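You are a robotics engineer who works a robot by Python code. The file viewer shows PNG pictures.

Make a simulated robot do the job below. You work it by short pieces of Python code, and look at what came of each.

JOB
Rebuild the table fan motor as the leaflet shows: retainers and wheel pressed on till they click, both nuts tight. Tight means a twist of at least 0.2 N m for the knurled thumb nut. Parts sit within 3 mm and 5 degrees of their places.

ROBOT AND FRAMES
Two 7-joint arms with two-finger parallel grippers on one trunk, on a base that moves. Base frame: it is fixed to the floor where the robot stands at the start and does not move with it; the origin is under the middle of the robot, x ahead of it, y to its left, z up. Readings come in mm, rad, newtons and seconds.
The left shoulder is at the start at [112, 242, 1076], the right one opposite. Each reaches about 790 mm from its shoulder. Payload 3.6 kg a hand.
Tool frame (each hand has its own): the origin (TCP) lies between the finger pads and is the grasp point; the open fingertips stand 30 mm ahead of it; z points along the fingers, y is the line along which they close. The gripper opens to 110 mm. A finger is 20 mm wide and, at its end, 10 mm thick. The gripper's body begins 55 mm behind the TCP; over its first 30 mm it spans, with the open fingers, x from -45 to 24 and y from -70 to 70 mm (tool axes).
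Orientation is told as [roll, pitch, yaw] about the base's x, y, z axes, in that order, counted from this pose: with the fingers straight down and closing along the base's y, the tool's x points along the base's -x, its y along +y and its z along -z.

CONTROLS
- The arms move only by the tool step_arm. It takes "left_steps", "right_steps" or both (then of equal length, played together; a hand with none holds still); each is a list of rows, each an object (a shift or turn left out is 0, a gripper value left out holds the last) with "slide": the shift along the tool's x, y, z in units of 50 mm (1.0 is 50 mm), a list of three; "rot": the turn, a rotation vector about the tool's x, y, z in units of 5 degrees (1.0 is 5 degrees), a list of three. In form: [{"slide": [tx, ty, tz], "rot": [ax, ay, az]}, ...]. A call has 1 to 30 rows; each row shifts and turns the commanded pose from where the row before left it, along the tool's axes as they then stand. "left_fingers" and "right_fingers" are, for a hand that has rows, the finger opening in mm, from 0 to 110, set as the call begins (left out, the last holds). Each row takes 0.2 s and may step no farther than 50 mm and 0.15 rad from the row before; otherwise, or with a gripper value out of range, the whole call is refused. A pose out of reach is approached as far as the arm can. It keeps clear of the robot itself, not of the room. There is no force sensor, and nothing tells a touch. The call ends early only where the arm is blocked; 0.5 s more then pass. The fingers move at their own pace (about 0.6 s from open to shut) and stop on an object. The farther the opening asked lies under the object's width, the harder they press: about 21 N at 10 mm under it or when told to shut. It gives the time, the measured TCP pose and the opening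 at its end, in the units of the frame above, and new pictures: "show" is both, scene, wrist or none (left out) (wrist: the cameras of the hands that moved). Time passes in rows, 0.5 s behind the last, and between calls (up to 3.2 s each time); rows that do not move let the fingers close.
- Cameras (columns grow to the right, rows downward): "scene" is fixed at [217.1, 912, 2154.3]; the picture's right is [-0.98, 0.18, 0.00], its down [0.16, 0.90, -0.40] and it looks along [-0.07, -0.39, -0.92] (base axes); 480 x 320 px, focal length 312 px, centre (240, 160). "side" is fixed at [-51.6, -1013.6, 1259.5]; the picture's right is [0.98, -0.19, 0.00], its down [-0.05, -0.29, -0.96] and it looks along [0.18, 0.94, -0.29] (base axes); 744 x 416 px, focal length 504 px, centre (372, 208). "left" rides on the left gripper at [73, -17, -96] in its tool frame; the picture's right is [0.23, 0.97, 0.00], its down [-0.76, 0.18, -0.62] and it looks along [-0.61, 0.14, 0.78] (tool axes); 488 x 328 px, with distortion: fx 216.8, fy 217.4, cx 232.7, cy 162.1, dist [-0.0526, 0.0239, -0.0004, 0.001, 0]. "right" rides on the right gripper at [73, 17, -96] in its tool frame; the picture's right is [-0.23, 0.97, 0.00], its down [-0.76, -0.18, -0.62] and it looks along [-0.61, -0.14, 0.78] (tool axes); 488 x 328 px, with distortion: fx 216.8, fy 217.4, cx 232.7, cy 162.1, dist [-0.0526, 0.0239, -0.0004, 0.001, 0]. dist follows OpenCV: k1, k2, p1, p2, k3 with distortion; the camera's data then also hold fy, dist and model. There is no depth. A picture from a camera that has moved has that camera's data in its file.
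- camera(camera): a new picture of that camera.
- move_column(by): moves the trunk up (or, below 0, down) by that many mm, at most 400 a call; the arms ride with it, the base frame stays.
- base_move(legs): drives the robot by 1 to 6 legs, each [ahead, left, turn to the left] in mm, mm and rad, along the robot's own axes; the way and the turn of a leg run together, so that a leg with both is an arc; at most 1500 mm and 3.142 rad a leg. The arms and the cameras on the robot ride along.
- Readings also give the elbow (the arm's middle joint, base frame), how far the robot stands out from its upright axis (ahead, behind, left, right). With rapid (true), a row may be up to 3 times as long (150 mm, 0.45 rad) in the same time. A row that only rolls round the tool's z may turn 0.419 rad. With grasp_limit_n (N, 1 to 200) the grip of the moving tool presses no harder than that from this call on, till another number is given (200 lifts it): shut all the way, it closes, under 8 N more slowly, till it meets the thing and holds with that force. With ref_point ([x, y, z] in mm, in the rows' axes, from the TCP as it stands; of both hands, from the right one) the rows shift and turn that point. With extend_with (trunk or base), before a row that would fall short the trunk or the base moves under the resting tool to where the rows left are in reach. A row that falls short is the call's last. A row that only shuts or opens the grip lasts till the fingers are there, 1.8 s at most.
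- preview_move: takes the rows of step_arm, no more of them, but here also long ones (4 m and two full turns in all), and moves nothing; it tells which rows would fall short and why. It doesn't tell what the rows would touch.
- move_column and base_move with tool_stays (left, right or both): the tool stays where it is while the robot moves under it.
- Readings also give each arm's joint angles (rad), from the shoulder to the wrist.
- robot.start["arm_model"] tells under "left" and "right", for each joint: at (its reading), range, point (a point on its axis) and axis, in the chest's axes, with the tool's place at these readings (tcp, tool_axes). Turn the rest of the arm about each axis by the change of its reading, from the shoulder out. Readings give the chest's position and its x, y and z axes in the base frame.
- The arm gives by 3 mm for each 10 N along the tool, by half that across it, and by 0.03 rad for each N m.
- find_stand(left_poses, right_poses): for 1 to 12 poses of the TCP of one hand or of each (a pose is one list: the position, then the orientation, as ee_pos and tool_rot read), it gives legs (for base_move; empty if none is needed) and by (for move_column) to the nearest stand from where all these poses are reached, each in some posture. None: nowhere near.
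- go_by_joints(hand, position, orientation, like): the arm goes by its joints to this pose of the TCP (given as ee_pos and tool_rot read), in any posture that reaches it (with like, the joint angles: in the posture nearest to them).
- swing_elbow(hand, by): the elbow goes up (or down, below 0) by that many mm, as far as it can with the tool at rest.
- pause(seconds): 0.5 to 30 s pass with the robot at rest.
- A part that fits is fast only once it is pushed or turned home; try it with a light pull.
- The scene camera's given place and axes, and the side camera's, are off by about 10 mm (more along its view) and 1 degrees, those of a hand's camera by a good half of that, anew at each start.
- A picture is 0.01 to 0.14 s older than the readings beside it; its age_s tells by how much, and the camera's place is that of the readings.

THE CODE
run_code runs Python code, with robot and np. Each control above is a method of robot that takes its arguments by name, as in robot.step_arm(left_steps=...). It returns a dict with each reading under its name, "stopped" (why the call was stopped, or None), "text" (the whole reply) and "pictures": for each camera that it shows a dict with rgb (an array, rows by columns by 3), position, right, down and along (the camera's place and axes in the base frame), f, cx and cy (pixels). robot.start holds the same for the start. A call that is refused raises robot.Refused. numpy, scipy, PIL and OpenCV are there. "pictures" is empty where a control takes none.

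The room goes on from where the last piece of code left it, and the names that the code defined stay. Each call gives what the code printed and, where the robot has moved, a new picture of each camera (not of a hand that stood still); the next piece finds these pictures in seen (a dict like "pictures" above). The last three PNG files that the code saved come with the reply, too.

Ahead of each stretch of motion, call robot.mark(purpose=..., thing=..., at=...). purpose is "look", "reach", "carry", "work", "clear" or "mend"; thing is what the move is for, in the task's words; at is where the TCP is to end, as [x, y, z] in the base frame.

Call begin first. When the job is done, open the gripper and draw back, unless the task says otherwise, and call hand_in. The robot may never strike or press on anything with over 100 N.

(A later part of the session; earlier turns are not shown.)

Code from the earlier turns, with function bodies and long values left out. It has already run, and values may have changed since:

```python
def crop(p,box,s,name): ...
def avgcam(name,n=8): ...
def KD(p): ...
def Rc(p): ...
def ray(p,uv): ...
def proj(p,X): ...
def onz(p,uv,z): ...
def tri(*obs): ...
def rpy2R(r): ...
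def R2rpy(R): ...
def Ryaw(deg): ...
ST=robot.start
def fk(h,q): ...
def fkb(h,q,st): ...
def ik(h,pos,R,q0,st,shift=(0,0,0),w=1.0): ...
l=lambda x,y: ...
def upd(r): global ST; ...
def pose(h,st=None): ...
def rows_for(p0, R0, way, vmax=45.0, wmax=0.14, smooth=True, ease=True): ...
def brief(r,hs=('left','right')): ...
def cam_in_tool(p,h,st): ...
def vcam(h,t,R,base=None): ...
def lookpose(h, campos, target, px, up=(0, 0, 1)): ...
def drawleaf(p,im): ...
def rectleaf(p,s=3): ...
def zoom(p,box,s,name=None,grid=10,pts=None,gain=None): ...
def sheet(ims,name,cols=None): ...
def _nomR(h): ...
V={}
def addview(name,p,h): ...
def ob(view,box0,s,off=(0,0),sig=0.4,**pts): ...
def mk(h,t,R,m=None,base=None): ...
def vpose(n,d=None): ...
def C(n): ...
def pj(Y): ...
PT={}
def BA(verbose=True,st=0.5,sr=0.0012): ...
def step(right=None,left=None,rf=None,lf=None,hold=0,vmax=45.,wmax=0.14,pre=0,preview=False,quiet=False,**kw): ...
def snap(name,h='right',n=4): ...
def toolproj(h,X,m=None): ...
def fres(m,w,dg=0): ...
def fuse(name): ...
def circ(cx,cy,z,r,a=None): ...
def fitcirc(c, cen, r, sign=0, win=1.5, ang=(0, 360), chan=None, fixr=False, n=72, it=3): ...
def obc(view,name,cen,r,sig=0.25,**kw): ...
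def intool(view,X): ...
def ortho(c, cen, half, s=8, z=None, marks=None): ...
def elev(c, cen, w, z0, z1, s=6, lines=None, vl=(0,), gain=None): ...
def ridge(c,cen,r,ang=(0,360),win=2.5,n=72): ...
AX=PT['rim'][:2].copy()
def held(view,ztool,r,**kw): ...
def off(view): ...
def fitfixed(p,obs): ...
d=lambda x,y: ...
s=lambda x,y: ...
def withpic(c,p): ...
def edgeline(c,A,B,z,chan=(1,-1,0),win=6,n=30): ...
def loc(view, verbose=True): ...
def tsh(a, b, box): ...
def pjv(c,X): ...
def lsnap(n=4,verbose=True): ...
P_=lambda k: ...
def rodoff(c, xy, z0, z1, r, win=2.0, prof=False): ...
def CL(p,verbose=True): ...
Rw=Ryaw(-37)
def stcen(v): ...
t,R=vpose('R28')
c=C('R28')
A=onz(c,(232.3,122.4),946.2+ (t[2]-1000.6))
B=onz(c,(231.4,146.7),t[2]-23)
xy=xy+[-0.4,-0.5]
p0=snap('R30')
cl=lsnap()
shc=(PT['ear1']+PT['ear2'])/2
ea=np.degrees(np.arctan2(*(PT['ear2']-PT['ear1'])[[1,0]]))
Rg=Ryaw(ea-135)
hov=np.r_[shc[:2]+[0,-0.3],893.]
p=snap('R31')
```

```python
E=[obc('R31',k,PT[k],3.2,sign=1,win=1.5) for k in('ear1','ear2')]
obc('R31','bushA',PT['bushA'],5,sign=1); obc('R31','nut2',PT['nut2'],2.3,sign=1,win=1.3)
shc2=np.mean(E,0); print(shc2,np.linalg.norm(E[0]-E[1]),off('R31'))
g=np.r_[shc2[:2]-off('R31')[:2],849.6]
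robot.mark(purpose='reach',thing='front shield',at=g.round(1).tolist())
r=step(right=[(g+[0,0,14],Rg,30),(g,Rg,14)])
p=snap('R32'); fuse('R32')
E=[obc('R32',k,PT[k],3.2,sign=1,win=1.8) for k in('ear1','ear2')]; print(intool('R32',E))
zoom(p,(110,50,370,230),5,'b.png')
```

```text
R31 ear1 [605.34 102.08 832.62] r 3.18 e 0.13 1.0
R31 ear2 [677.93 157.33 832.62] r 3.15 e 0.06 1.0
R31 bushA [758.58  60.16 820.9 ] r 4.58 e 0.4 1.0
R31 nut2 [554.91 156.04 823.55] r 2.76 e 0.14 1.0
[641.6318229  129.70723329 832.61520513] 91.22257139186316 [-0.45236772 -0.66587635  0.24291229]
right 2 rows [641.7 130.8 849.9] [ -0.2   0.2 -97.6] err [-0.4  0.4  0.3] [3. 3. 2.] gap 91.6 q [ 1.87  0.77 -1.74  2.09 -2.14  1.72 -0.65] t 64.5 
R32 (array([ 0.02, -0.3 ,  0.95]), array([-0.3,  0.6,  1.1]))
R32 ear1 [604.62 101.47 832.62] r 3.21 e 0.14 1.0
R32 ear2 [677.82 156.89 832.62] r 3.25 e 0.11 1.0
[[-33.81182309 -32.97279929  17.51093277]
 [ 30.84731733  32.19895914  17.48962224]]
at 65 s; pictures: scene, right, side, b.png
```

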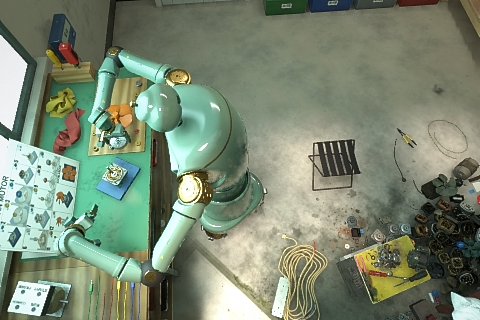

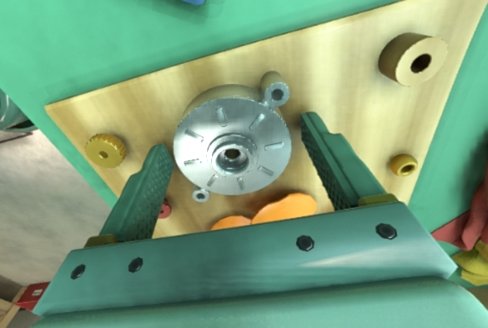

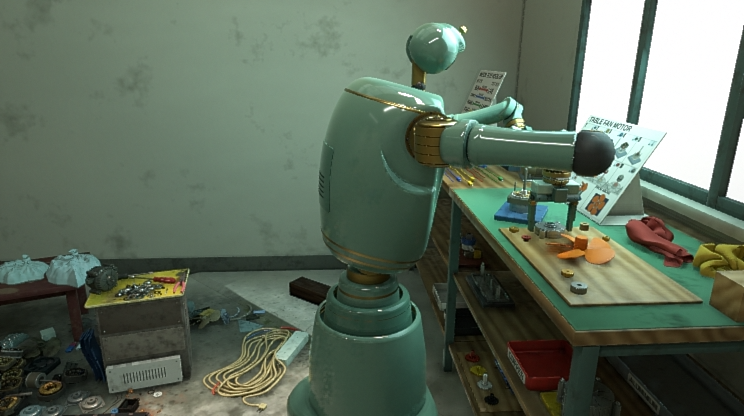

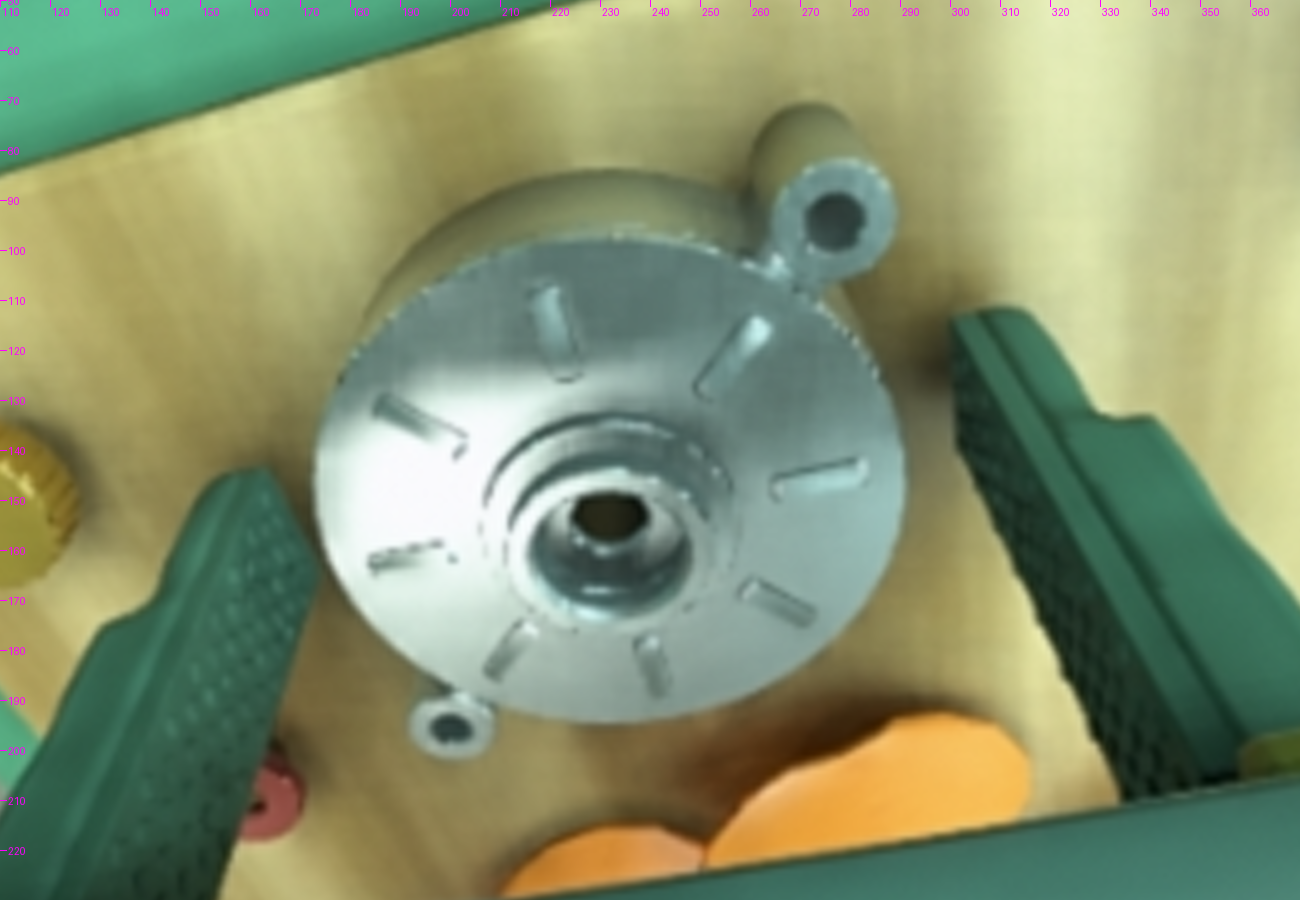

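```python
r=step(right=[],rf=0,hold=1)
assert 70<r['right_finger_gap']<80
Rw=Ryaw(98.0-135-0.2)
hov=np.r_[AX-(Rw@np.array([-1.5,-0.15,0]))[:2]+[0.1,-0.5],976.]
robot.mark(purpose='carry',thing='front shield',at=hov.round(1).tolist())
r=step(right=[(g+[0,0,35],Rg,22),((643,150,950),Ryaw(-82),35),((648,235,1002),Ryaw(-55),35),(hov+[0,-8,28],Rw,30),(hov+[0,0,14],Rw,18),(hov,Rw,14)])
p=snap('R33'); fuse('R33'); cl=lsnap()
def ears(v):
    t,R=vpose(v); E=[fitcirc(C(v),t+R@np.array([a,b,17.5]),3.2,sign=1,win=1.8)[0] for a,b in[(30.9,32.4),(-33.8,-32.7)]]
    print('ears in tool',intool(v,E).round(2).tolist(),'base',np.round(E,2).tolist(),'centre',np.mean(E,0).round(2),'az',np.degrees(np.arctan2(*(E[0]-E[1])[[1,0]])).round(2)); return np.array(E)
E=ears('R33')
print('left shield',rodoff(cl,AX,942,952,37.8,win=2.5))
zoom(p,(110,0,370,230),5,'a.png',pts=pjv(C('R33'),np.array([PT[k] for k in('sLt','nut2','redpeg','nut1','grey')])))
elev(cl,AX,60,830,985,7,lines=[(*E[0],3.2),(*E[0],6.7)]).save('b.png')
```

```text
right 1 rows [642.2 130.8 849.9] [ -0.3  -0.2 -97.6] err [0.1 0.4 0.3] [-2.  6.  3.] gap 75.7 q [ 1.87  0.76 -1.74  2.08 -2.14  1.73 -0.65] t 65.6 
right 12 rows [655.  314.6 977.3] [ -0.1   0.2 -37.1] err [0.2 1.  1.3] [1. 3. 1.] gap 75.7 q [ 2.15  0.18 -1.65  1.66 -1.84  1.85 -1.61] t 68.4 
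R33 (array([ 0.34,  0.03, -0.68]), array([-1.6,  0.8,  1.1]))
left drift (array([-0.21, -0.03]), 0.984) (array([-0.04,  0.04]), 0.999)
ears in tool [[30.45, 32.46, 17.5], [-33.89, -32.53, 17.5]] base [[650.32, 358.55, 959.16], [662.38, 267.9, 959.12]] centre [656.35 313.22 959.14] az 97.58
left shield (np.float64(0.04999999999765237), np.float64(37.94999999999784), array([-0.99122477,  0.13218717,  0.        ]))
at 68 s; pictures: scene, right, side, a.png, b.png
```

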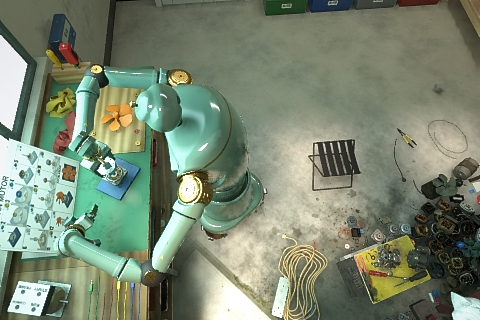

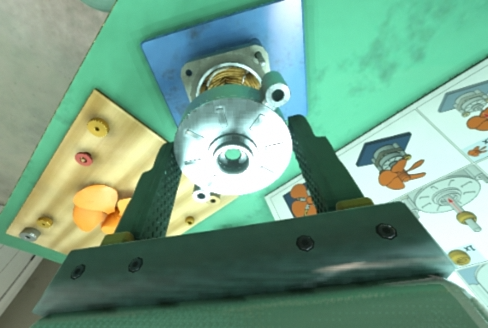

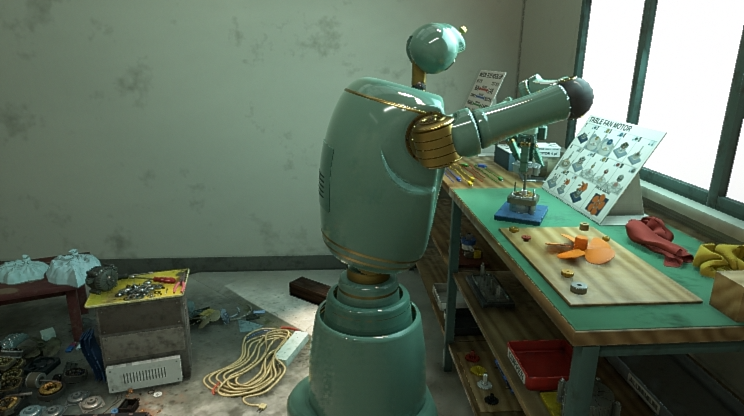

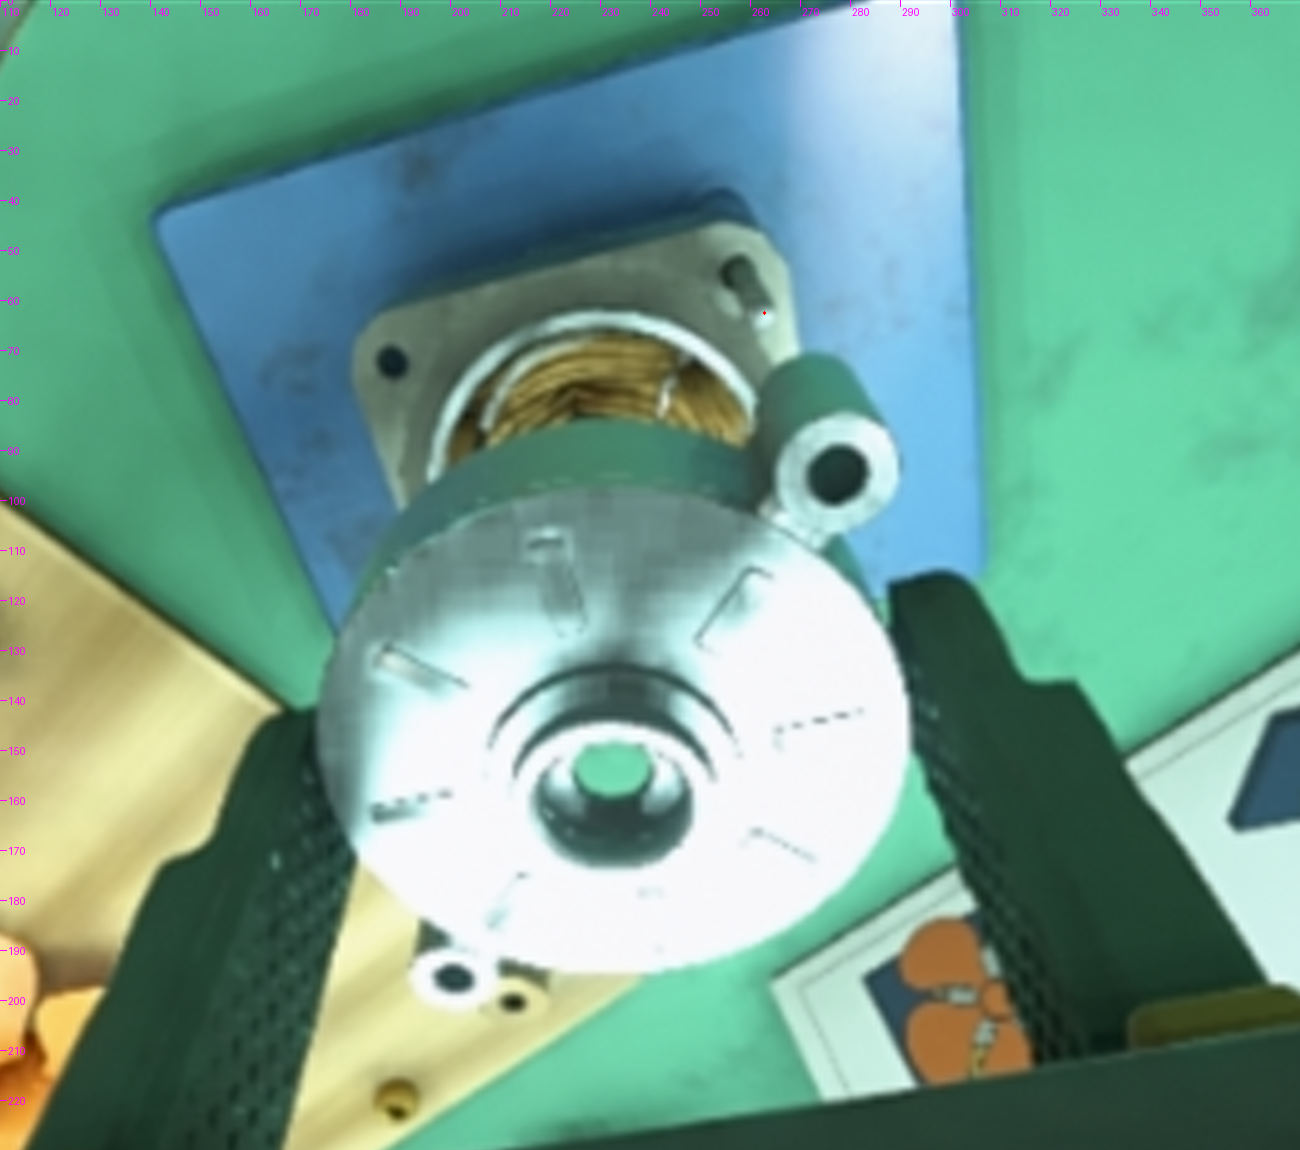

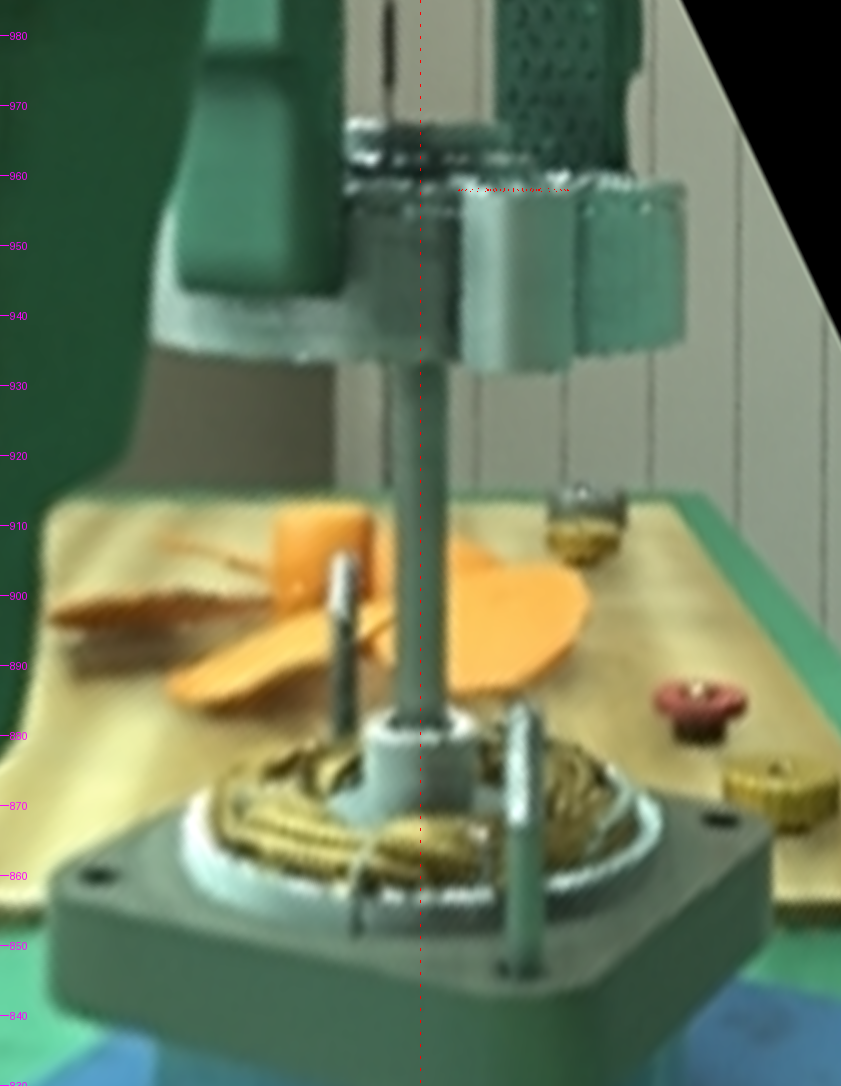

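```python
Rw=Ryaw(98.0-135+0.2); xy=hov[:2]+[-0.3,-0.3]
robot.mark(purpose='carry',thing='front shield',at=[*xy.round(1),903])
r=step(right=[(np.r_[xy,960],Rw,6),(np.r_[xy,940],Rw,12)])
p=snap('R34'); fuse('R34'); cl=lsnap()
E=ears('R34')
print('left shield',rodoff(cl,AX,905,915,37.8,win=2.5))
print('ear',rodoff(cl,(649.1,358.4),905,917,6.7,win=1.5),'stud',rodoff(cl,(649.1,358.4),868,880,2.2,win=1.5))
c=C('R34'); print('holeA',fitcirc(c,(609.9,306.4,863.5),3,win=1.8,sign=1)[0])
sheet([zoom(p,(160,30,310,210),6,pts=pjv(C('R34'),np.array([(649.1,358.4,895.5)]))),elev(cl,AX,60,830,965,8)],'b.png')
```

```text
right 5 rows [653.8 314.3 941.2] [  0.1   0.1 -37.1] err [-0.7  1.   1.2] [ 1.  0. -6.] gap 75.7 q [ 2.09  0.18 -1.68  1.69 -1.88  1.78 -1.56] t 69.7 
R34 (array([ 0.83, -2.08, -0.04]), array([-0.3,  2.4,  0.8]))
left drift (array([-0.1 , -0.01]), 0.99) (array([ 0.05, -0.05]), 0.999)
ears in tool [[30.46, 32.48, 17.5], [-33.91, -32.51, 17.5]] base [[649.5, 357.56, 923.33], [661.8, 266.93, 923.24]] centre [655.65 312.24 923.28] az 97.73
left shield (np.float64(-0.6500000000023078), np.float64(37.99999999999784), array([-0.99122477,  0.13218717,  0.        ]))
ear (np.float64(-1.149999999999885), np.float64(6.800000000000097), array([-0.98369513,  0.17984409,  0.        ])) stud (np.float64(0.1749999999999825), np.float64(2.3249999999999917), array([-0.98369513,  0.17984409,  0.        ]))
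holeA [609.24429086 305.58822542 863.5       ]
at 70 s; pictures: scene, right, side, b.png
```

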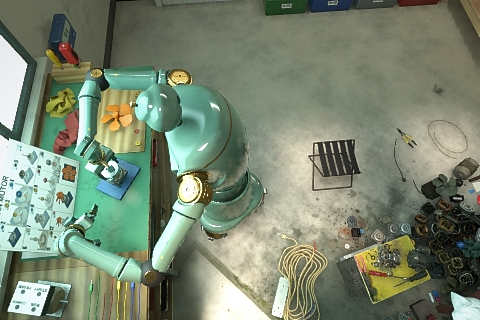

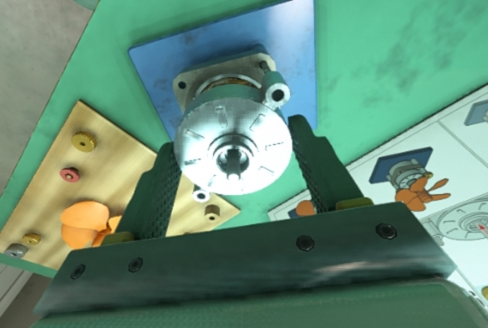

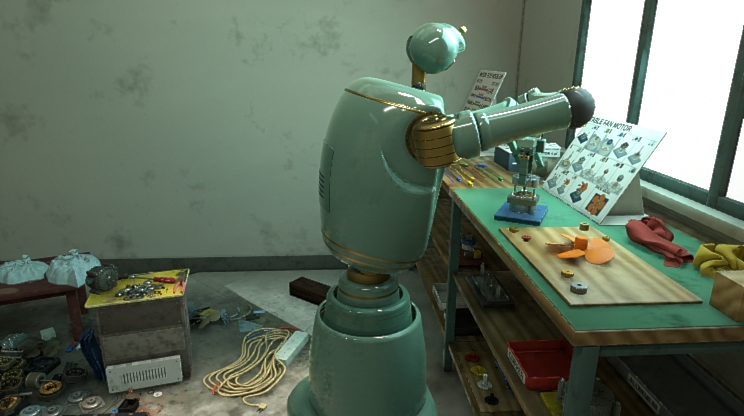

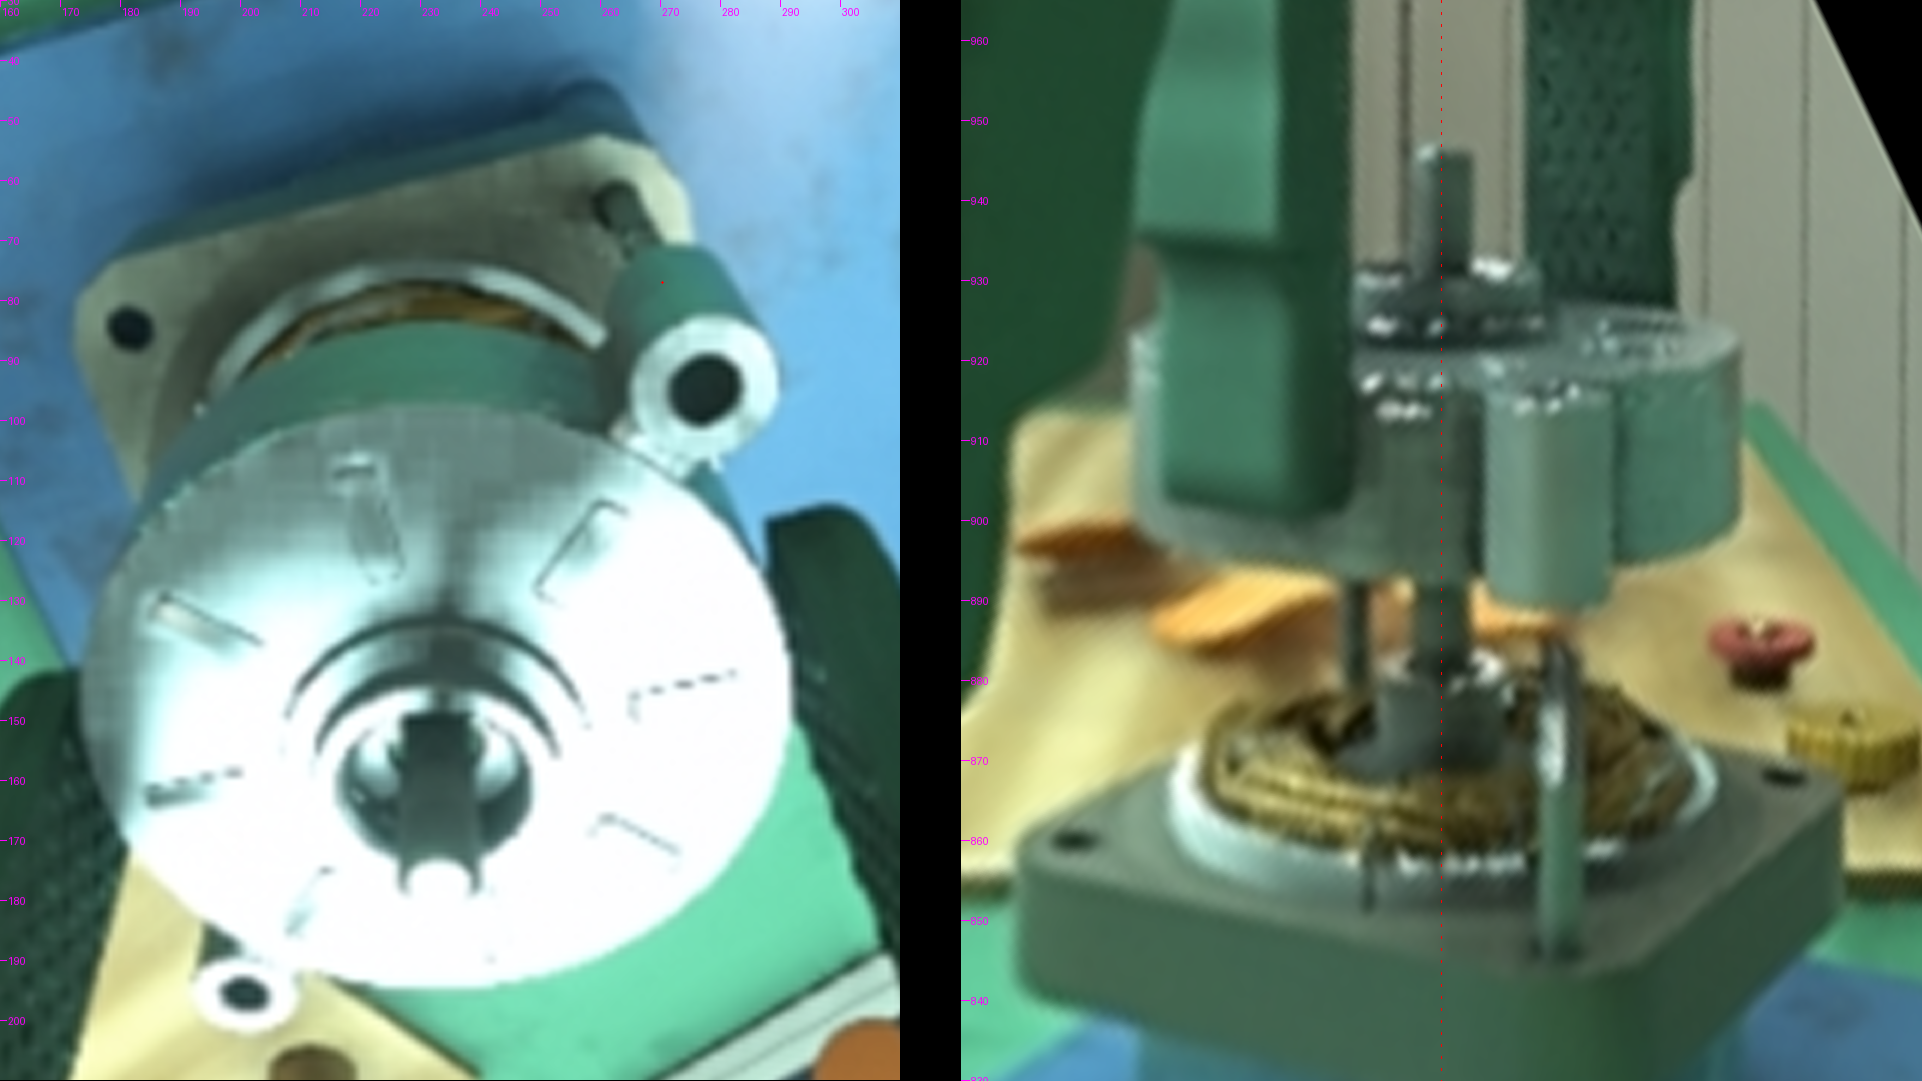

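```python
Rw=Ryaw(98.0-135+0.55); xy=xy+[-0.9,-0.1]
r=step(right=[(np.r_[xy,938],Rw,2),(np.r_[xy,929],Rw,4)])
if ST['right_ee_pos'][2]<931.8:
    r=step(right=[(np.r_[xy,912],Rw,9),(np.r_[xy,900.5],Rw,4)])
p=snap('R35'); cl=lsnap()
E=ears('R35')
sheet([zoom(p,(160,50,310,230),6),elev(cl,AX,60,830,965,8,lines=[(*AX,863.5,38)])],'b.png')
```

```text
right 4 rows [653.7 313.5 929.3] [ -0.1   0.2 -36.7] err [0.1 0.3 0.3] [ 0.  4. -4.] gap 75.7 q [ 2.07  0.18 -1.69  1.7  -1.9   1.76 -1.55] t 70.8 
right 5 rows [654.2 314.  903.9] [ -0.2   0.2 -36.7] err [0.6 0.8 3.4] [-1.  4. -4.] gap 75.7 q [ 2.02  0.18 -1.72  1.71 -1.93  1.72 -1.52] t 72.1 
R35 (array([-2.11,  0.38, -1.05]), array([-1.5,  1.1,  1.7]))
left drift (array([ 0.03, -0.11]), 0.98) (array([ 0.2 , -0.14]), 0.996)
ears in tool [[30.25, 32.62, 17.5], [-34.07, -32.88, 17.5]] base [[648.24, 358.39, 885.84], [660.79, 267.45, 885.9]] centre [654.52 312.92 885.87] az 97.86
at 72 s; pictures: scene, right, side, b.png
```

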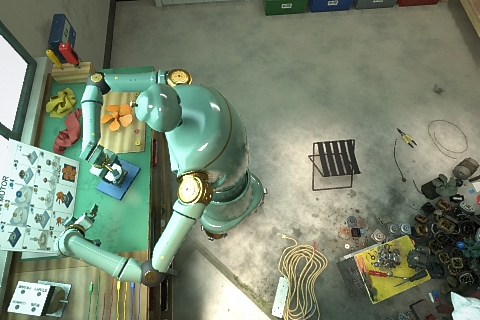

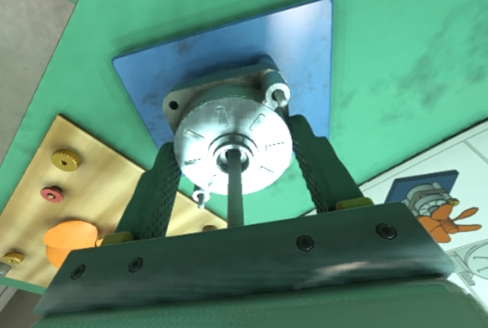

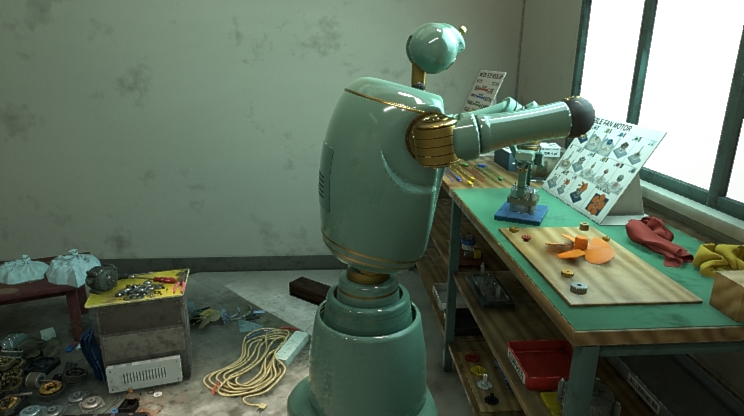

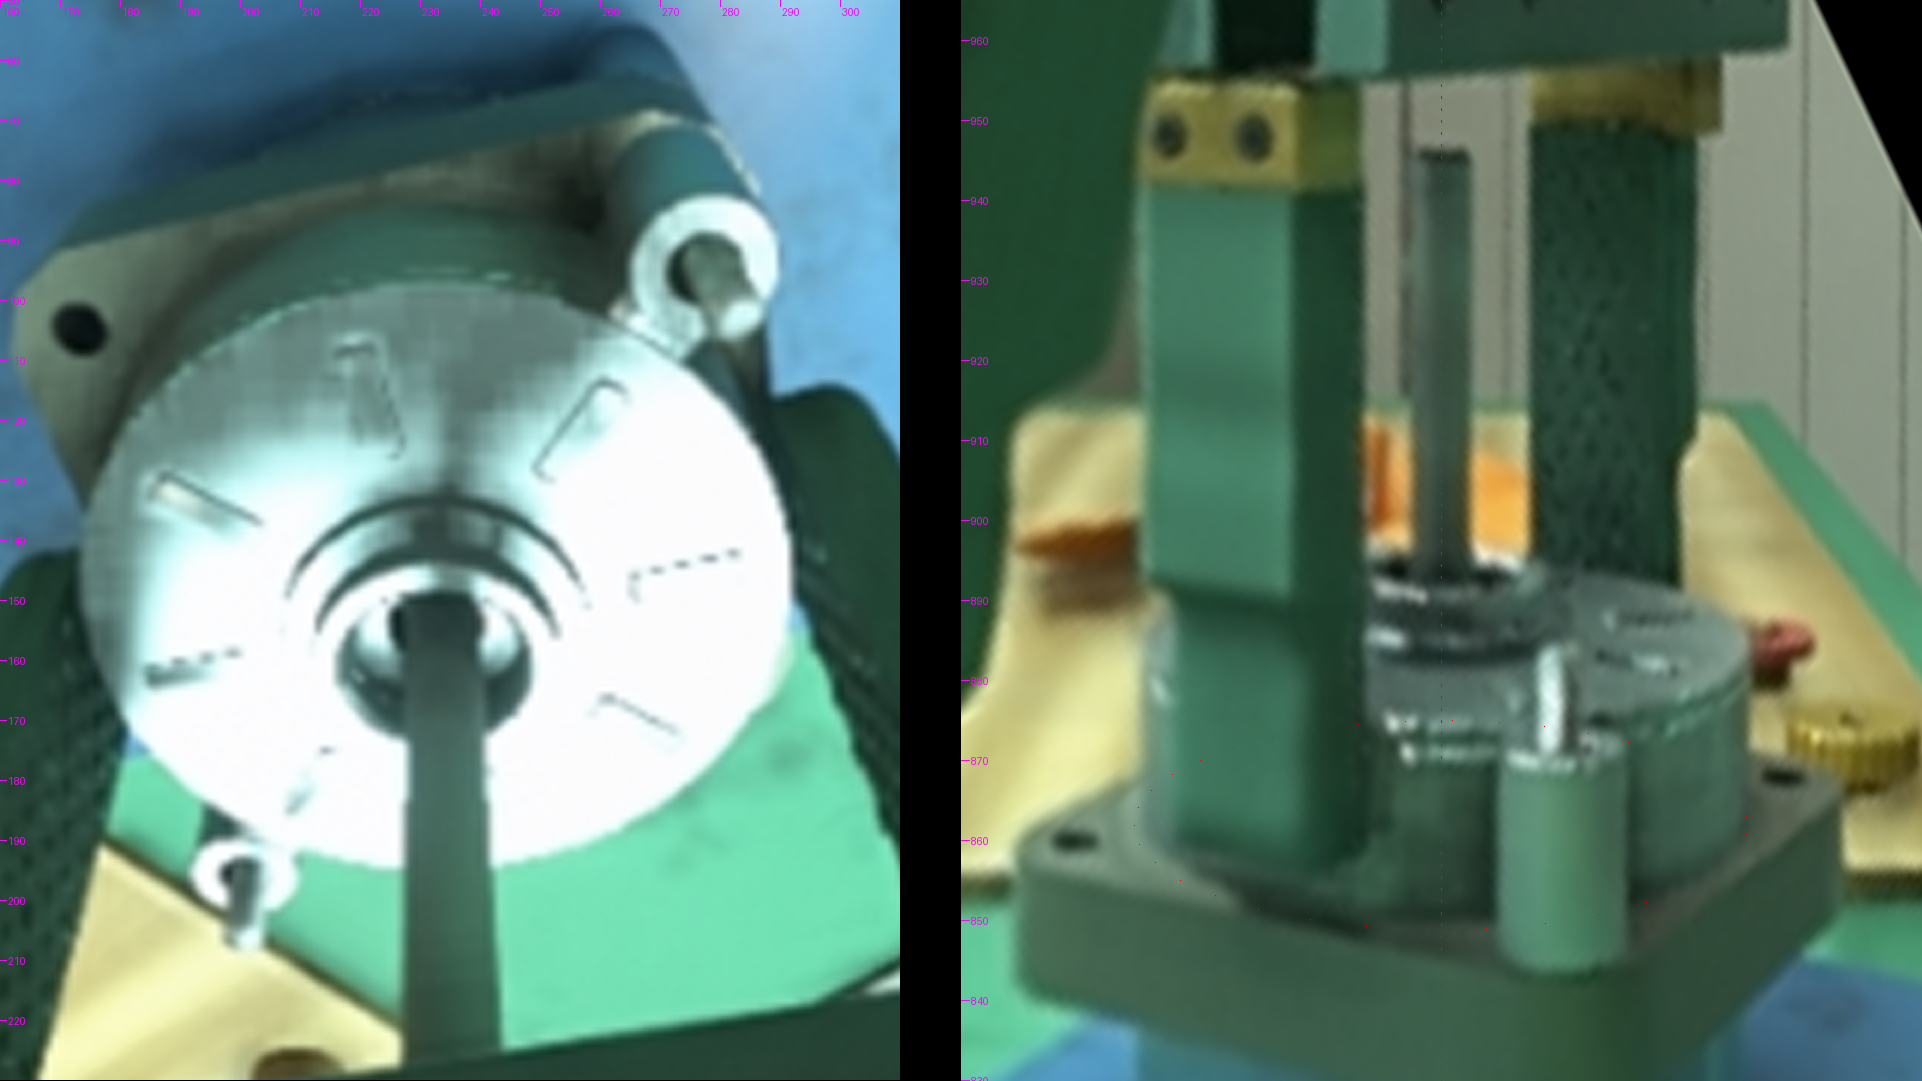

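```python
robot.mark(purpose='clear',thing='front shield',at=[*AX.round(),990])
r=step(right=[(np.r_[xy,904],Rw,3.5),(np.r_[xy,925],Rw,21),(np.r_[xy,990],Rw,34)],rf=88)
p1=snap('R36'); fuse('R36'); cl=lsnap()
Rw=Ryaw(-37)
g=np.r_[PT['bushA'][:2]+[0.3,0.1],841.8]
robot.mark(purpose='reach',thing='second bush',at=g.round(1).tolist())
r=step(right=[((680,255,990),Rw),((752,75,900),Rw),(g+[0,0,35],Rw,35),(g+[0,0,12],Rw,23),(g,Rw,12)],rf=32)
p=snap('R37'); fuse('R37')
X=obc('R37','bushA',PT['bushA'],5,sign=1); print(intool('R37',X))
sheet([zoom(p1,(170,30,300,160),7),elev(cl,AX,55,840,960,7)],'a.png')
zoom(p,(180,100,290,190),8,'b.png')
```

```text
right 4 rows [653.7 314.1 991.2] [ -0.1  -0.2 -36.6] err [0.1 0.9 1.2] [-3. -1. -3.] gap 87.7 q [ 2.19  0.18 -1.65  1.65 -1.81  1.86 -1.64] t 73.4 
R36 (array([-0.67,  0.47, -0.2 ]), array([-0.7, -0.9,  0.3]))
left drift (array([-0.01,  0.  ]), 0.989) (array([0.08, 0.02]), 0.999)
right 10 rows [758.9  60.2 842.6] [ -0.1  -0.2 -37.1] err [-0.6  1.1  0.8] [-3. -2. -2.] gap 32.2 q [ 1.96  0.73 -1.88  1.6  -1.96  1.6  -2.13] t 75.7 
R37 (array([ 1.07, -1.01,  0.34]), array([-1. ,  1.1,  0.1]))
R37 bushA [759.34  58.99 820.9 ] r 5.06 e 0.11 1.0
[-0.17595943 -0.46706356 21.54355843]
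at 76 s; pictures: scene, right, side, a.png, b.png
```

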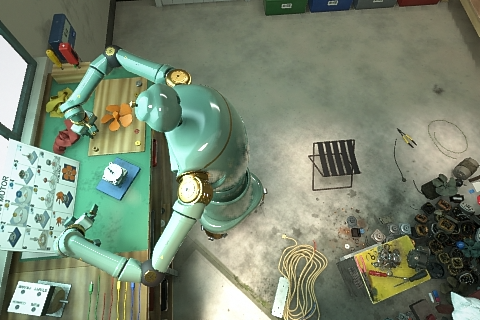

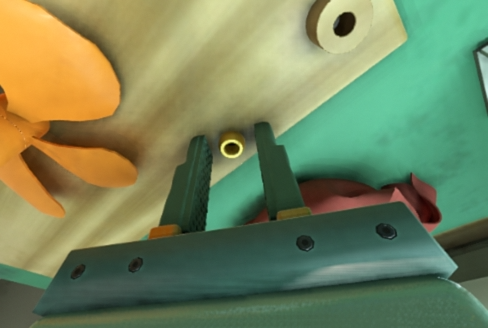

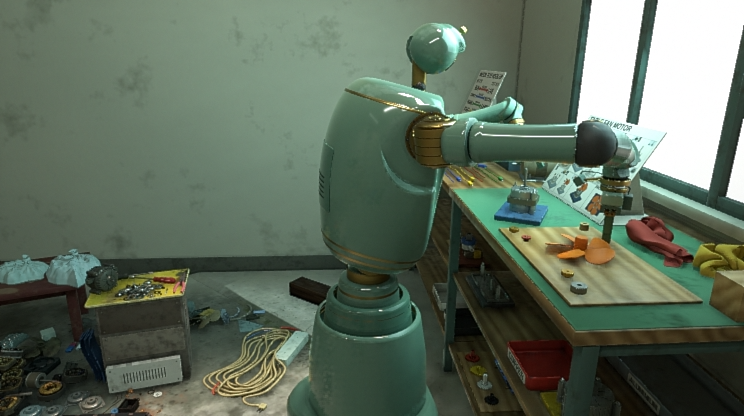

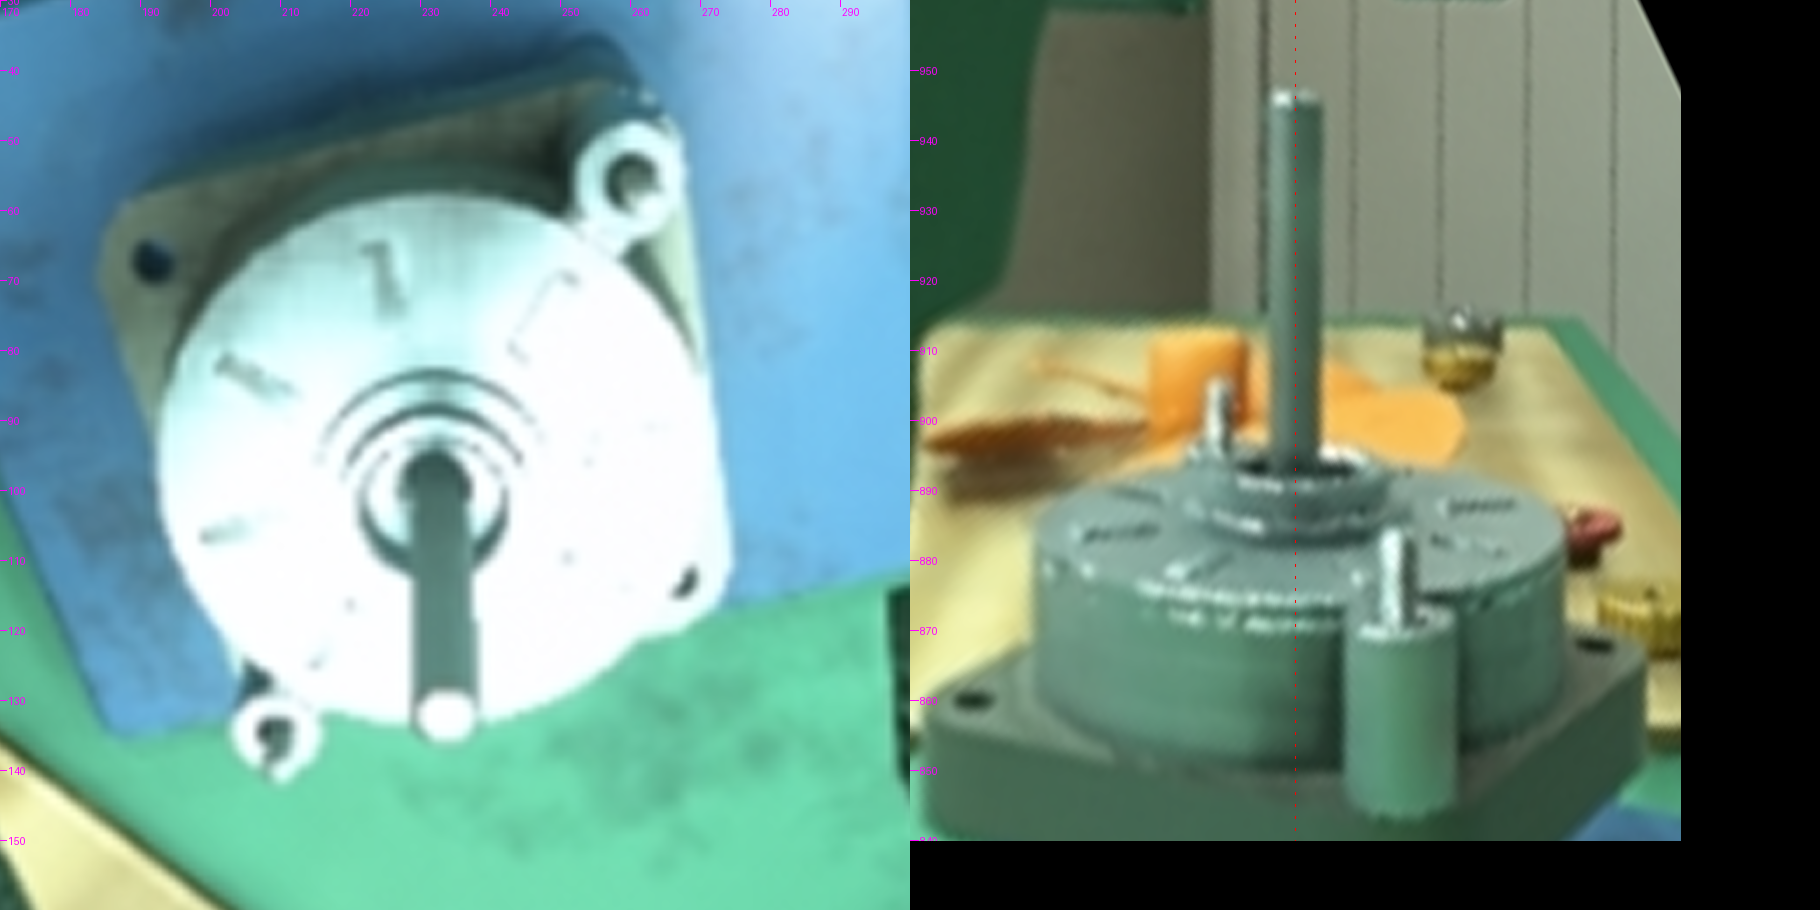

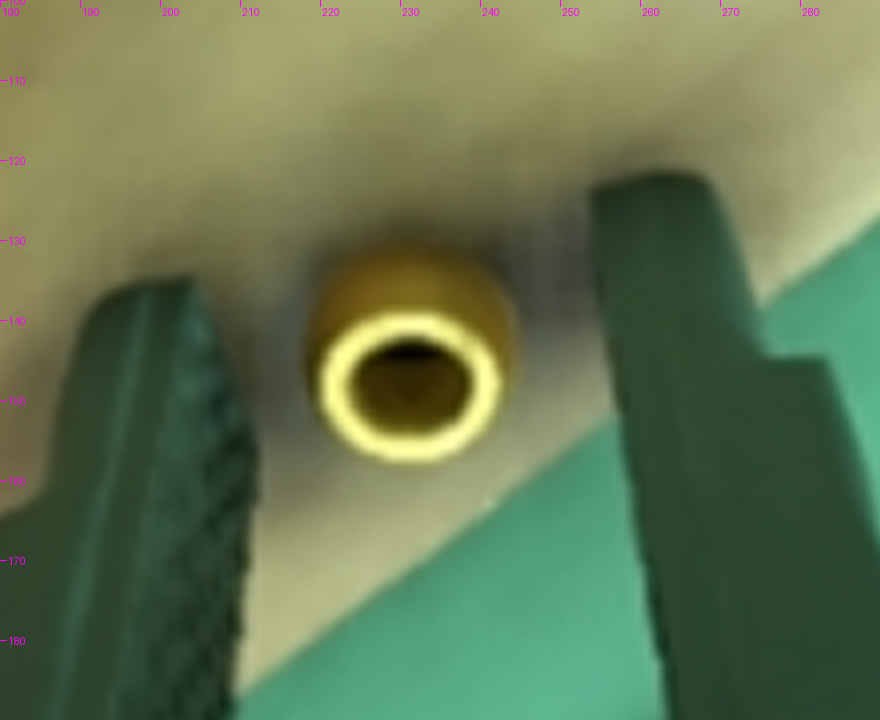

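```python
r=step(right=[],rf=0,hold=1)
assert 12<r['right_finger_gap']<19
hov=np.r_[AX+[0.0,-0.2],998.]
robot.mark(purpose='carry',thing='second bush',at=hov.round(1).tolist())
r=step(right=[(g+[0,0,35],Rw,25),((735,110,945),Rw),((675,255,1010),Rw),(hov+[3,-14,11],Rw,35),(hov,Rw,15)])
p=snap('R38'); fuse('R38'); cl=lsnap()
def shaftoff(v,hb,ztop=946.3):
    t,R=vpose(v); c=C(v)
    A=fitcirc(c,np.r_[AX+[0.3,0.4],ztop],3.0,sign=-1,win=2,chan=(1,0,0))
    B=t+R@hb; d_=B-A[0]; print('shaft',A[0].round(2),'r',round(A[1],2),'e',round(A[2],2),'part',B.round(2),'part-shaft',d_[:2].round(2)); return d_[:2]
hb=held('R38',21.5,5,sign=1); d_=shaftoff('R38',hb)
sheet([zoom(p,(195,90,270,175),11),elev(cl,AX,30,925,1000,12)],'a.png')
```

```text
right 1 rows [759.5  60.1 842.7] [ -0.1  -0.2 -37.1] err [-0.   1.   0.9] [-3. -2. -2.] gap 16.7 q [ 1.96  0.73 -1.88  1.59 -1.96  1.6  -2.13] t 76.2 
right 10 rows [656.8 313.5 997.9] [  0.   -0.2 -37.1] err [ 1.   0.6 -0.1] [-2. -2. -2.] gap 16.7 q [ 2.2   0.17 -1.64  1.63 -1.81  1.88 -1.65] t 78.7 
R38 (array([-1.  , -0.76,  1.42]), array([-1.4,  1.6,  0.1]))
left drift (array([-0.13, -0.06]), 0.986) (array([ 0.08, -0.08]), 0.998)
held [ 0.11 -0.09 21.5 ] r 5.07 e 0.12 1.0
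shaft [655.84 312.82 946.3 ] r 2.88 e 0.35 part [656.   313.   976.91] part-shaft [0.16 0.18]
at 79 s; pictures: scene, right, side, a.png
```

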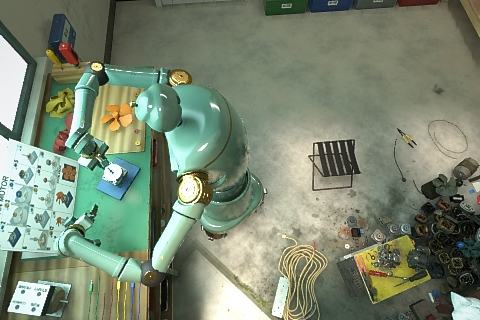

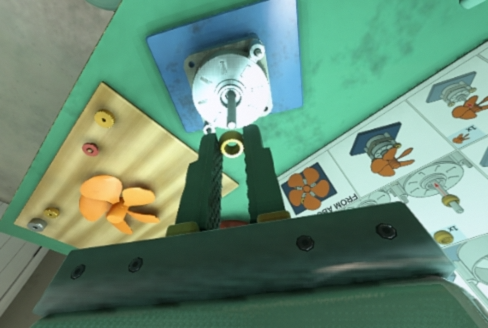

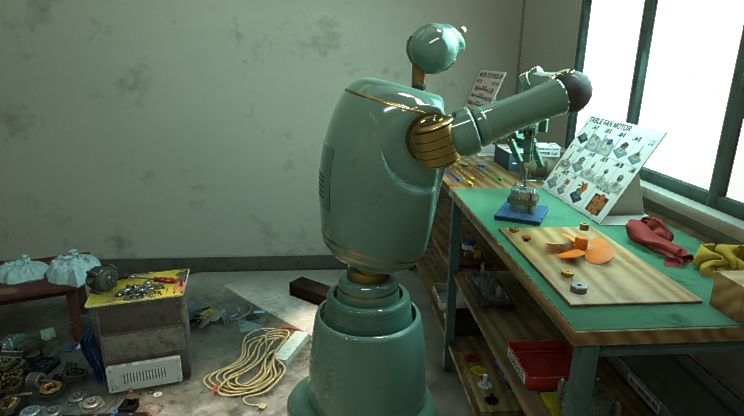

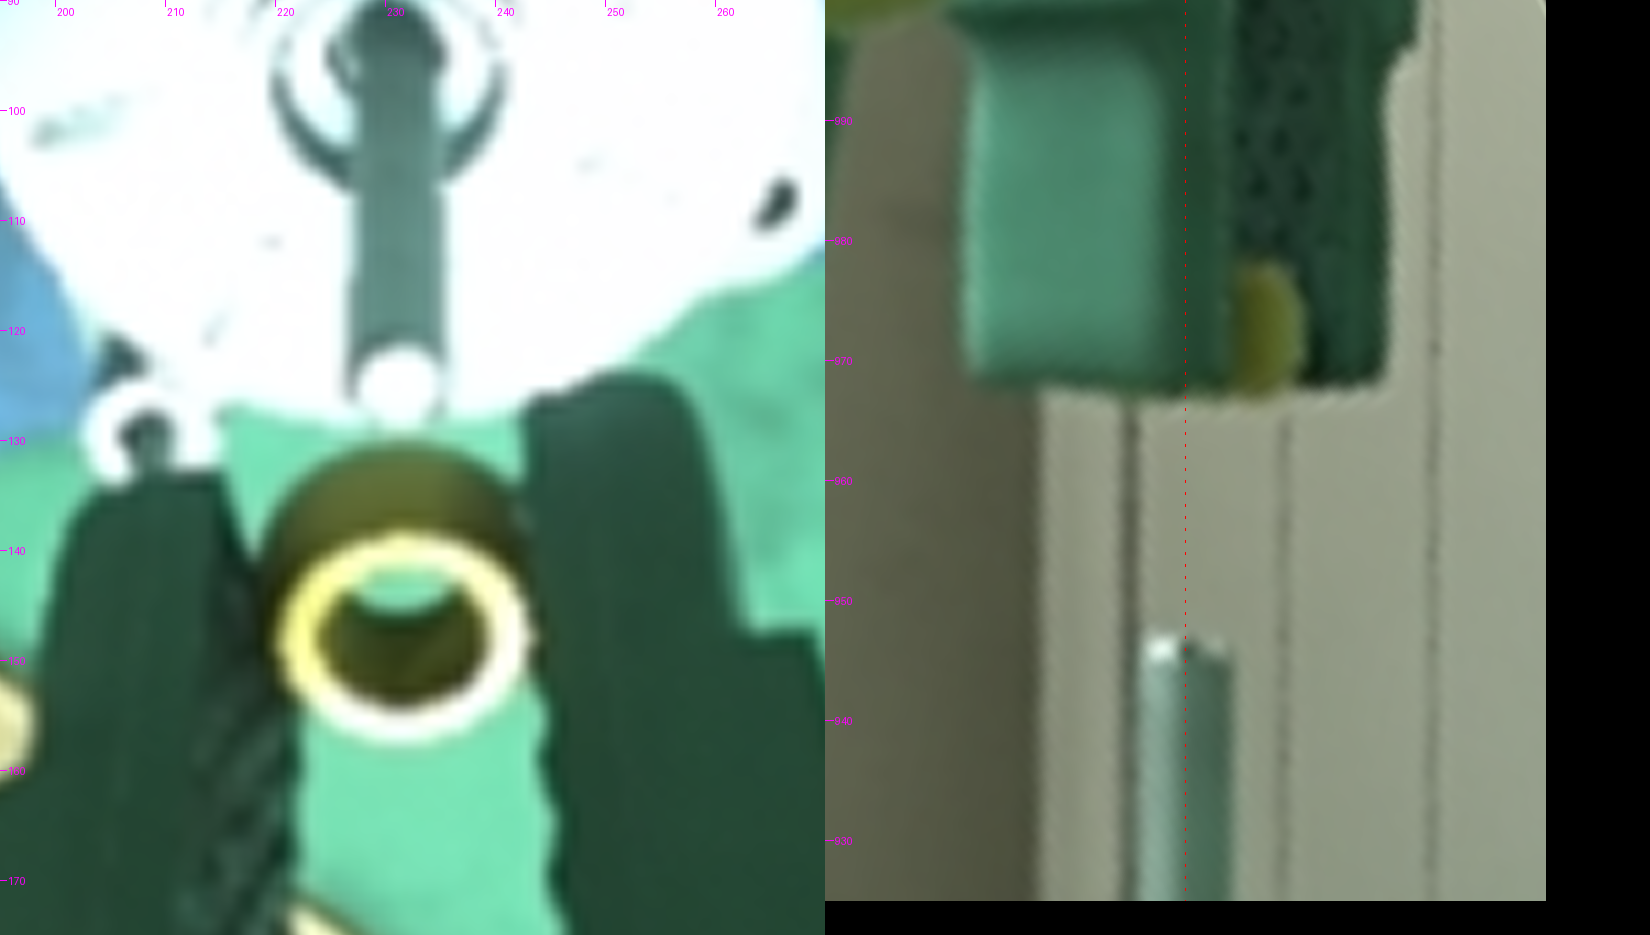

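```python
xy=hov[:2]+[0.5,-0.7]
robot.mark(purpose='carry',thing='second bush',at=[*xy.round(1),924.5])
r=step(right=[(np.r_[xy,982],Rw,16),(np.r_[xy,971],Rw,4)])
p=snap('R39'); print('in hand',tsh(V['R38']['p'],p,(219,148,244,159)))
ok=ST['right_ee_pos'][2]<974
if ok:
    r=step(right=[(np.r_[xy+[-0.4,0],934],Rw,19),(np.r_[xy+[-0.6,0],924.3],Rw,5)])
    p2=snap('R40'); cl=lsnap()
    sheet([zoom(p,(195,100,270,175),8),zoom(p2,(195,100,270,175),8),elev(cl,AX,30,870,930,10)],'a.png')
```

```text
right 4 rows [653.9 311.7 972.3] [ -0.1  -0.2 -37.1] err [-2.4 -0.5  1.3] [-3. -2. -2.] gap 16.7 q [ 2.15  0.18 -1.66  1.67 -1.84  1.83 -1.61] t 79.9 
R39 (array([ 2.26, -0.2 ,  0.03]), array([ 0.3, -0. , -2. ]))
in hand (array([-0.  ,  0.11]), 0.989)
right 4 rows [656.1 312.8 925. ] [ -0.1  -0.2 -37.1] err [0.4 0.6 0.7] [-3. -2. -2.] gap 16.7 q [ 2.07  0.18 -1.7   1.7  -1.9   1.75 -1.54] t 81.0 
R40 (array([-1.03, -0.44,  1.05]), array([ 0.8,  2.7, -0.4]))
left drift (array([-0.23, -0.14]), 0.986) (array([ 0.04, -0.01]), 0.999)
at 81 s; pictures: scene, right, side, a.png
```

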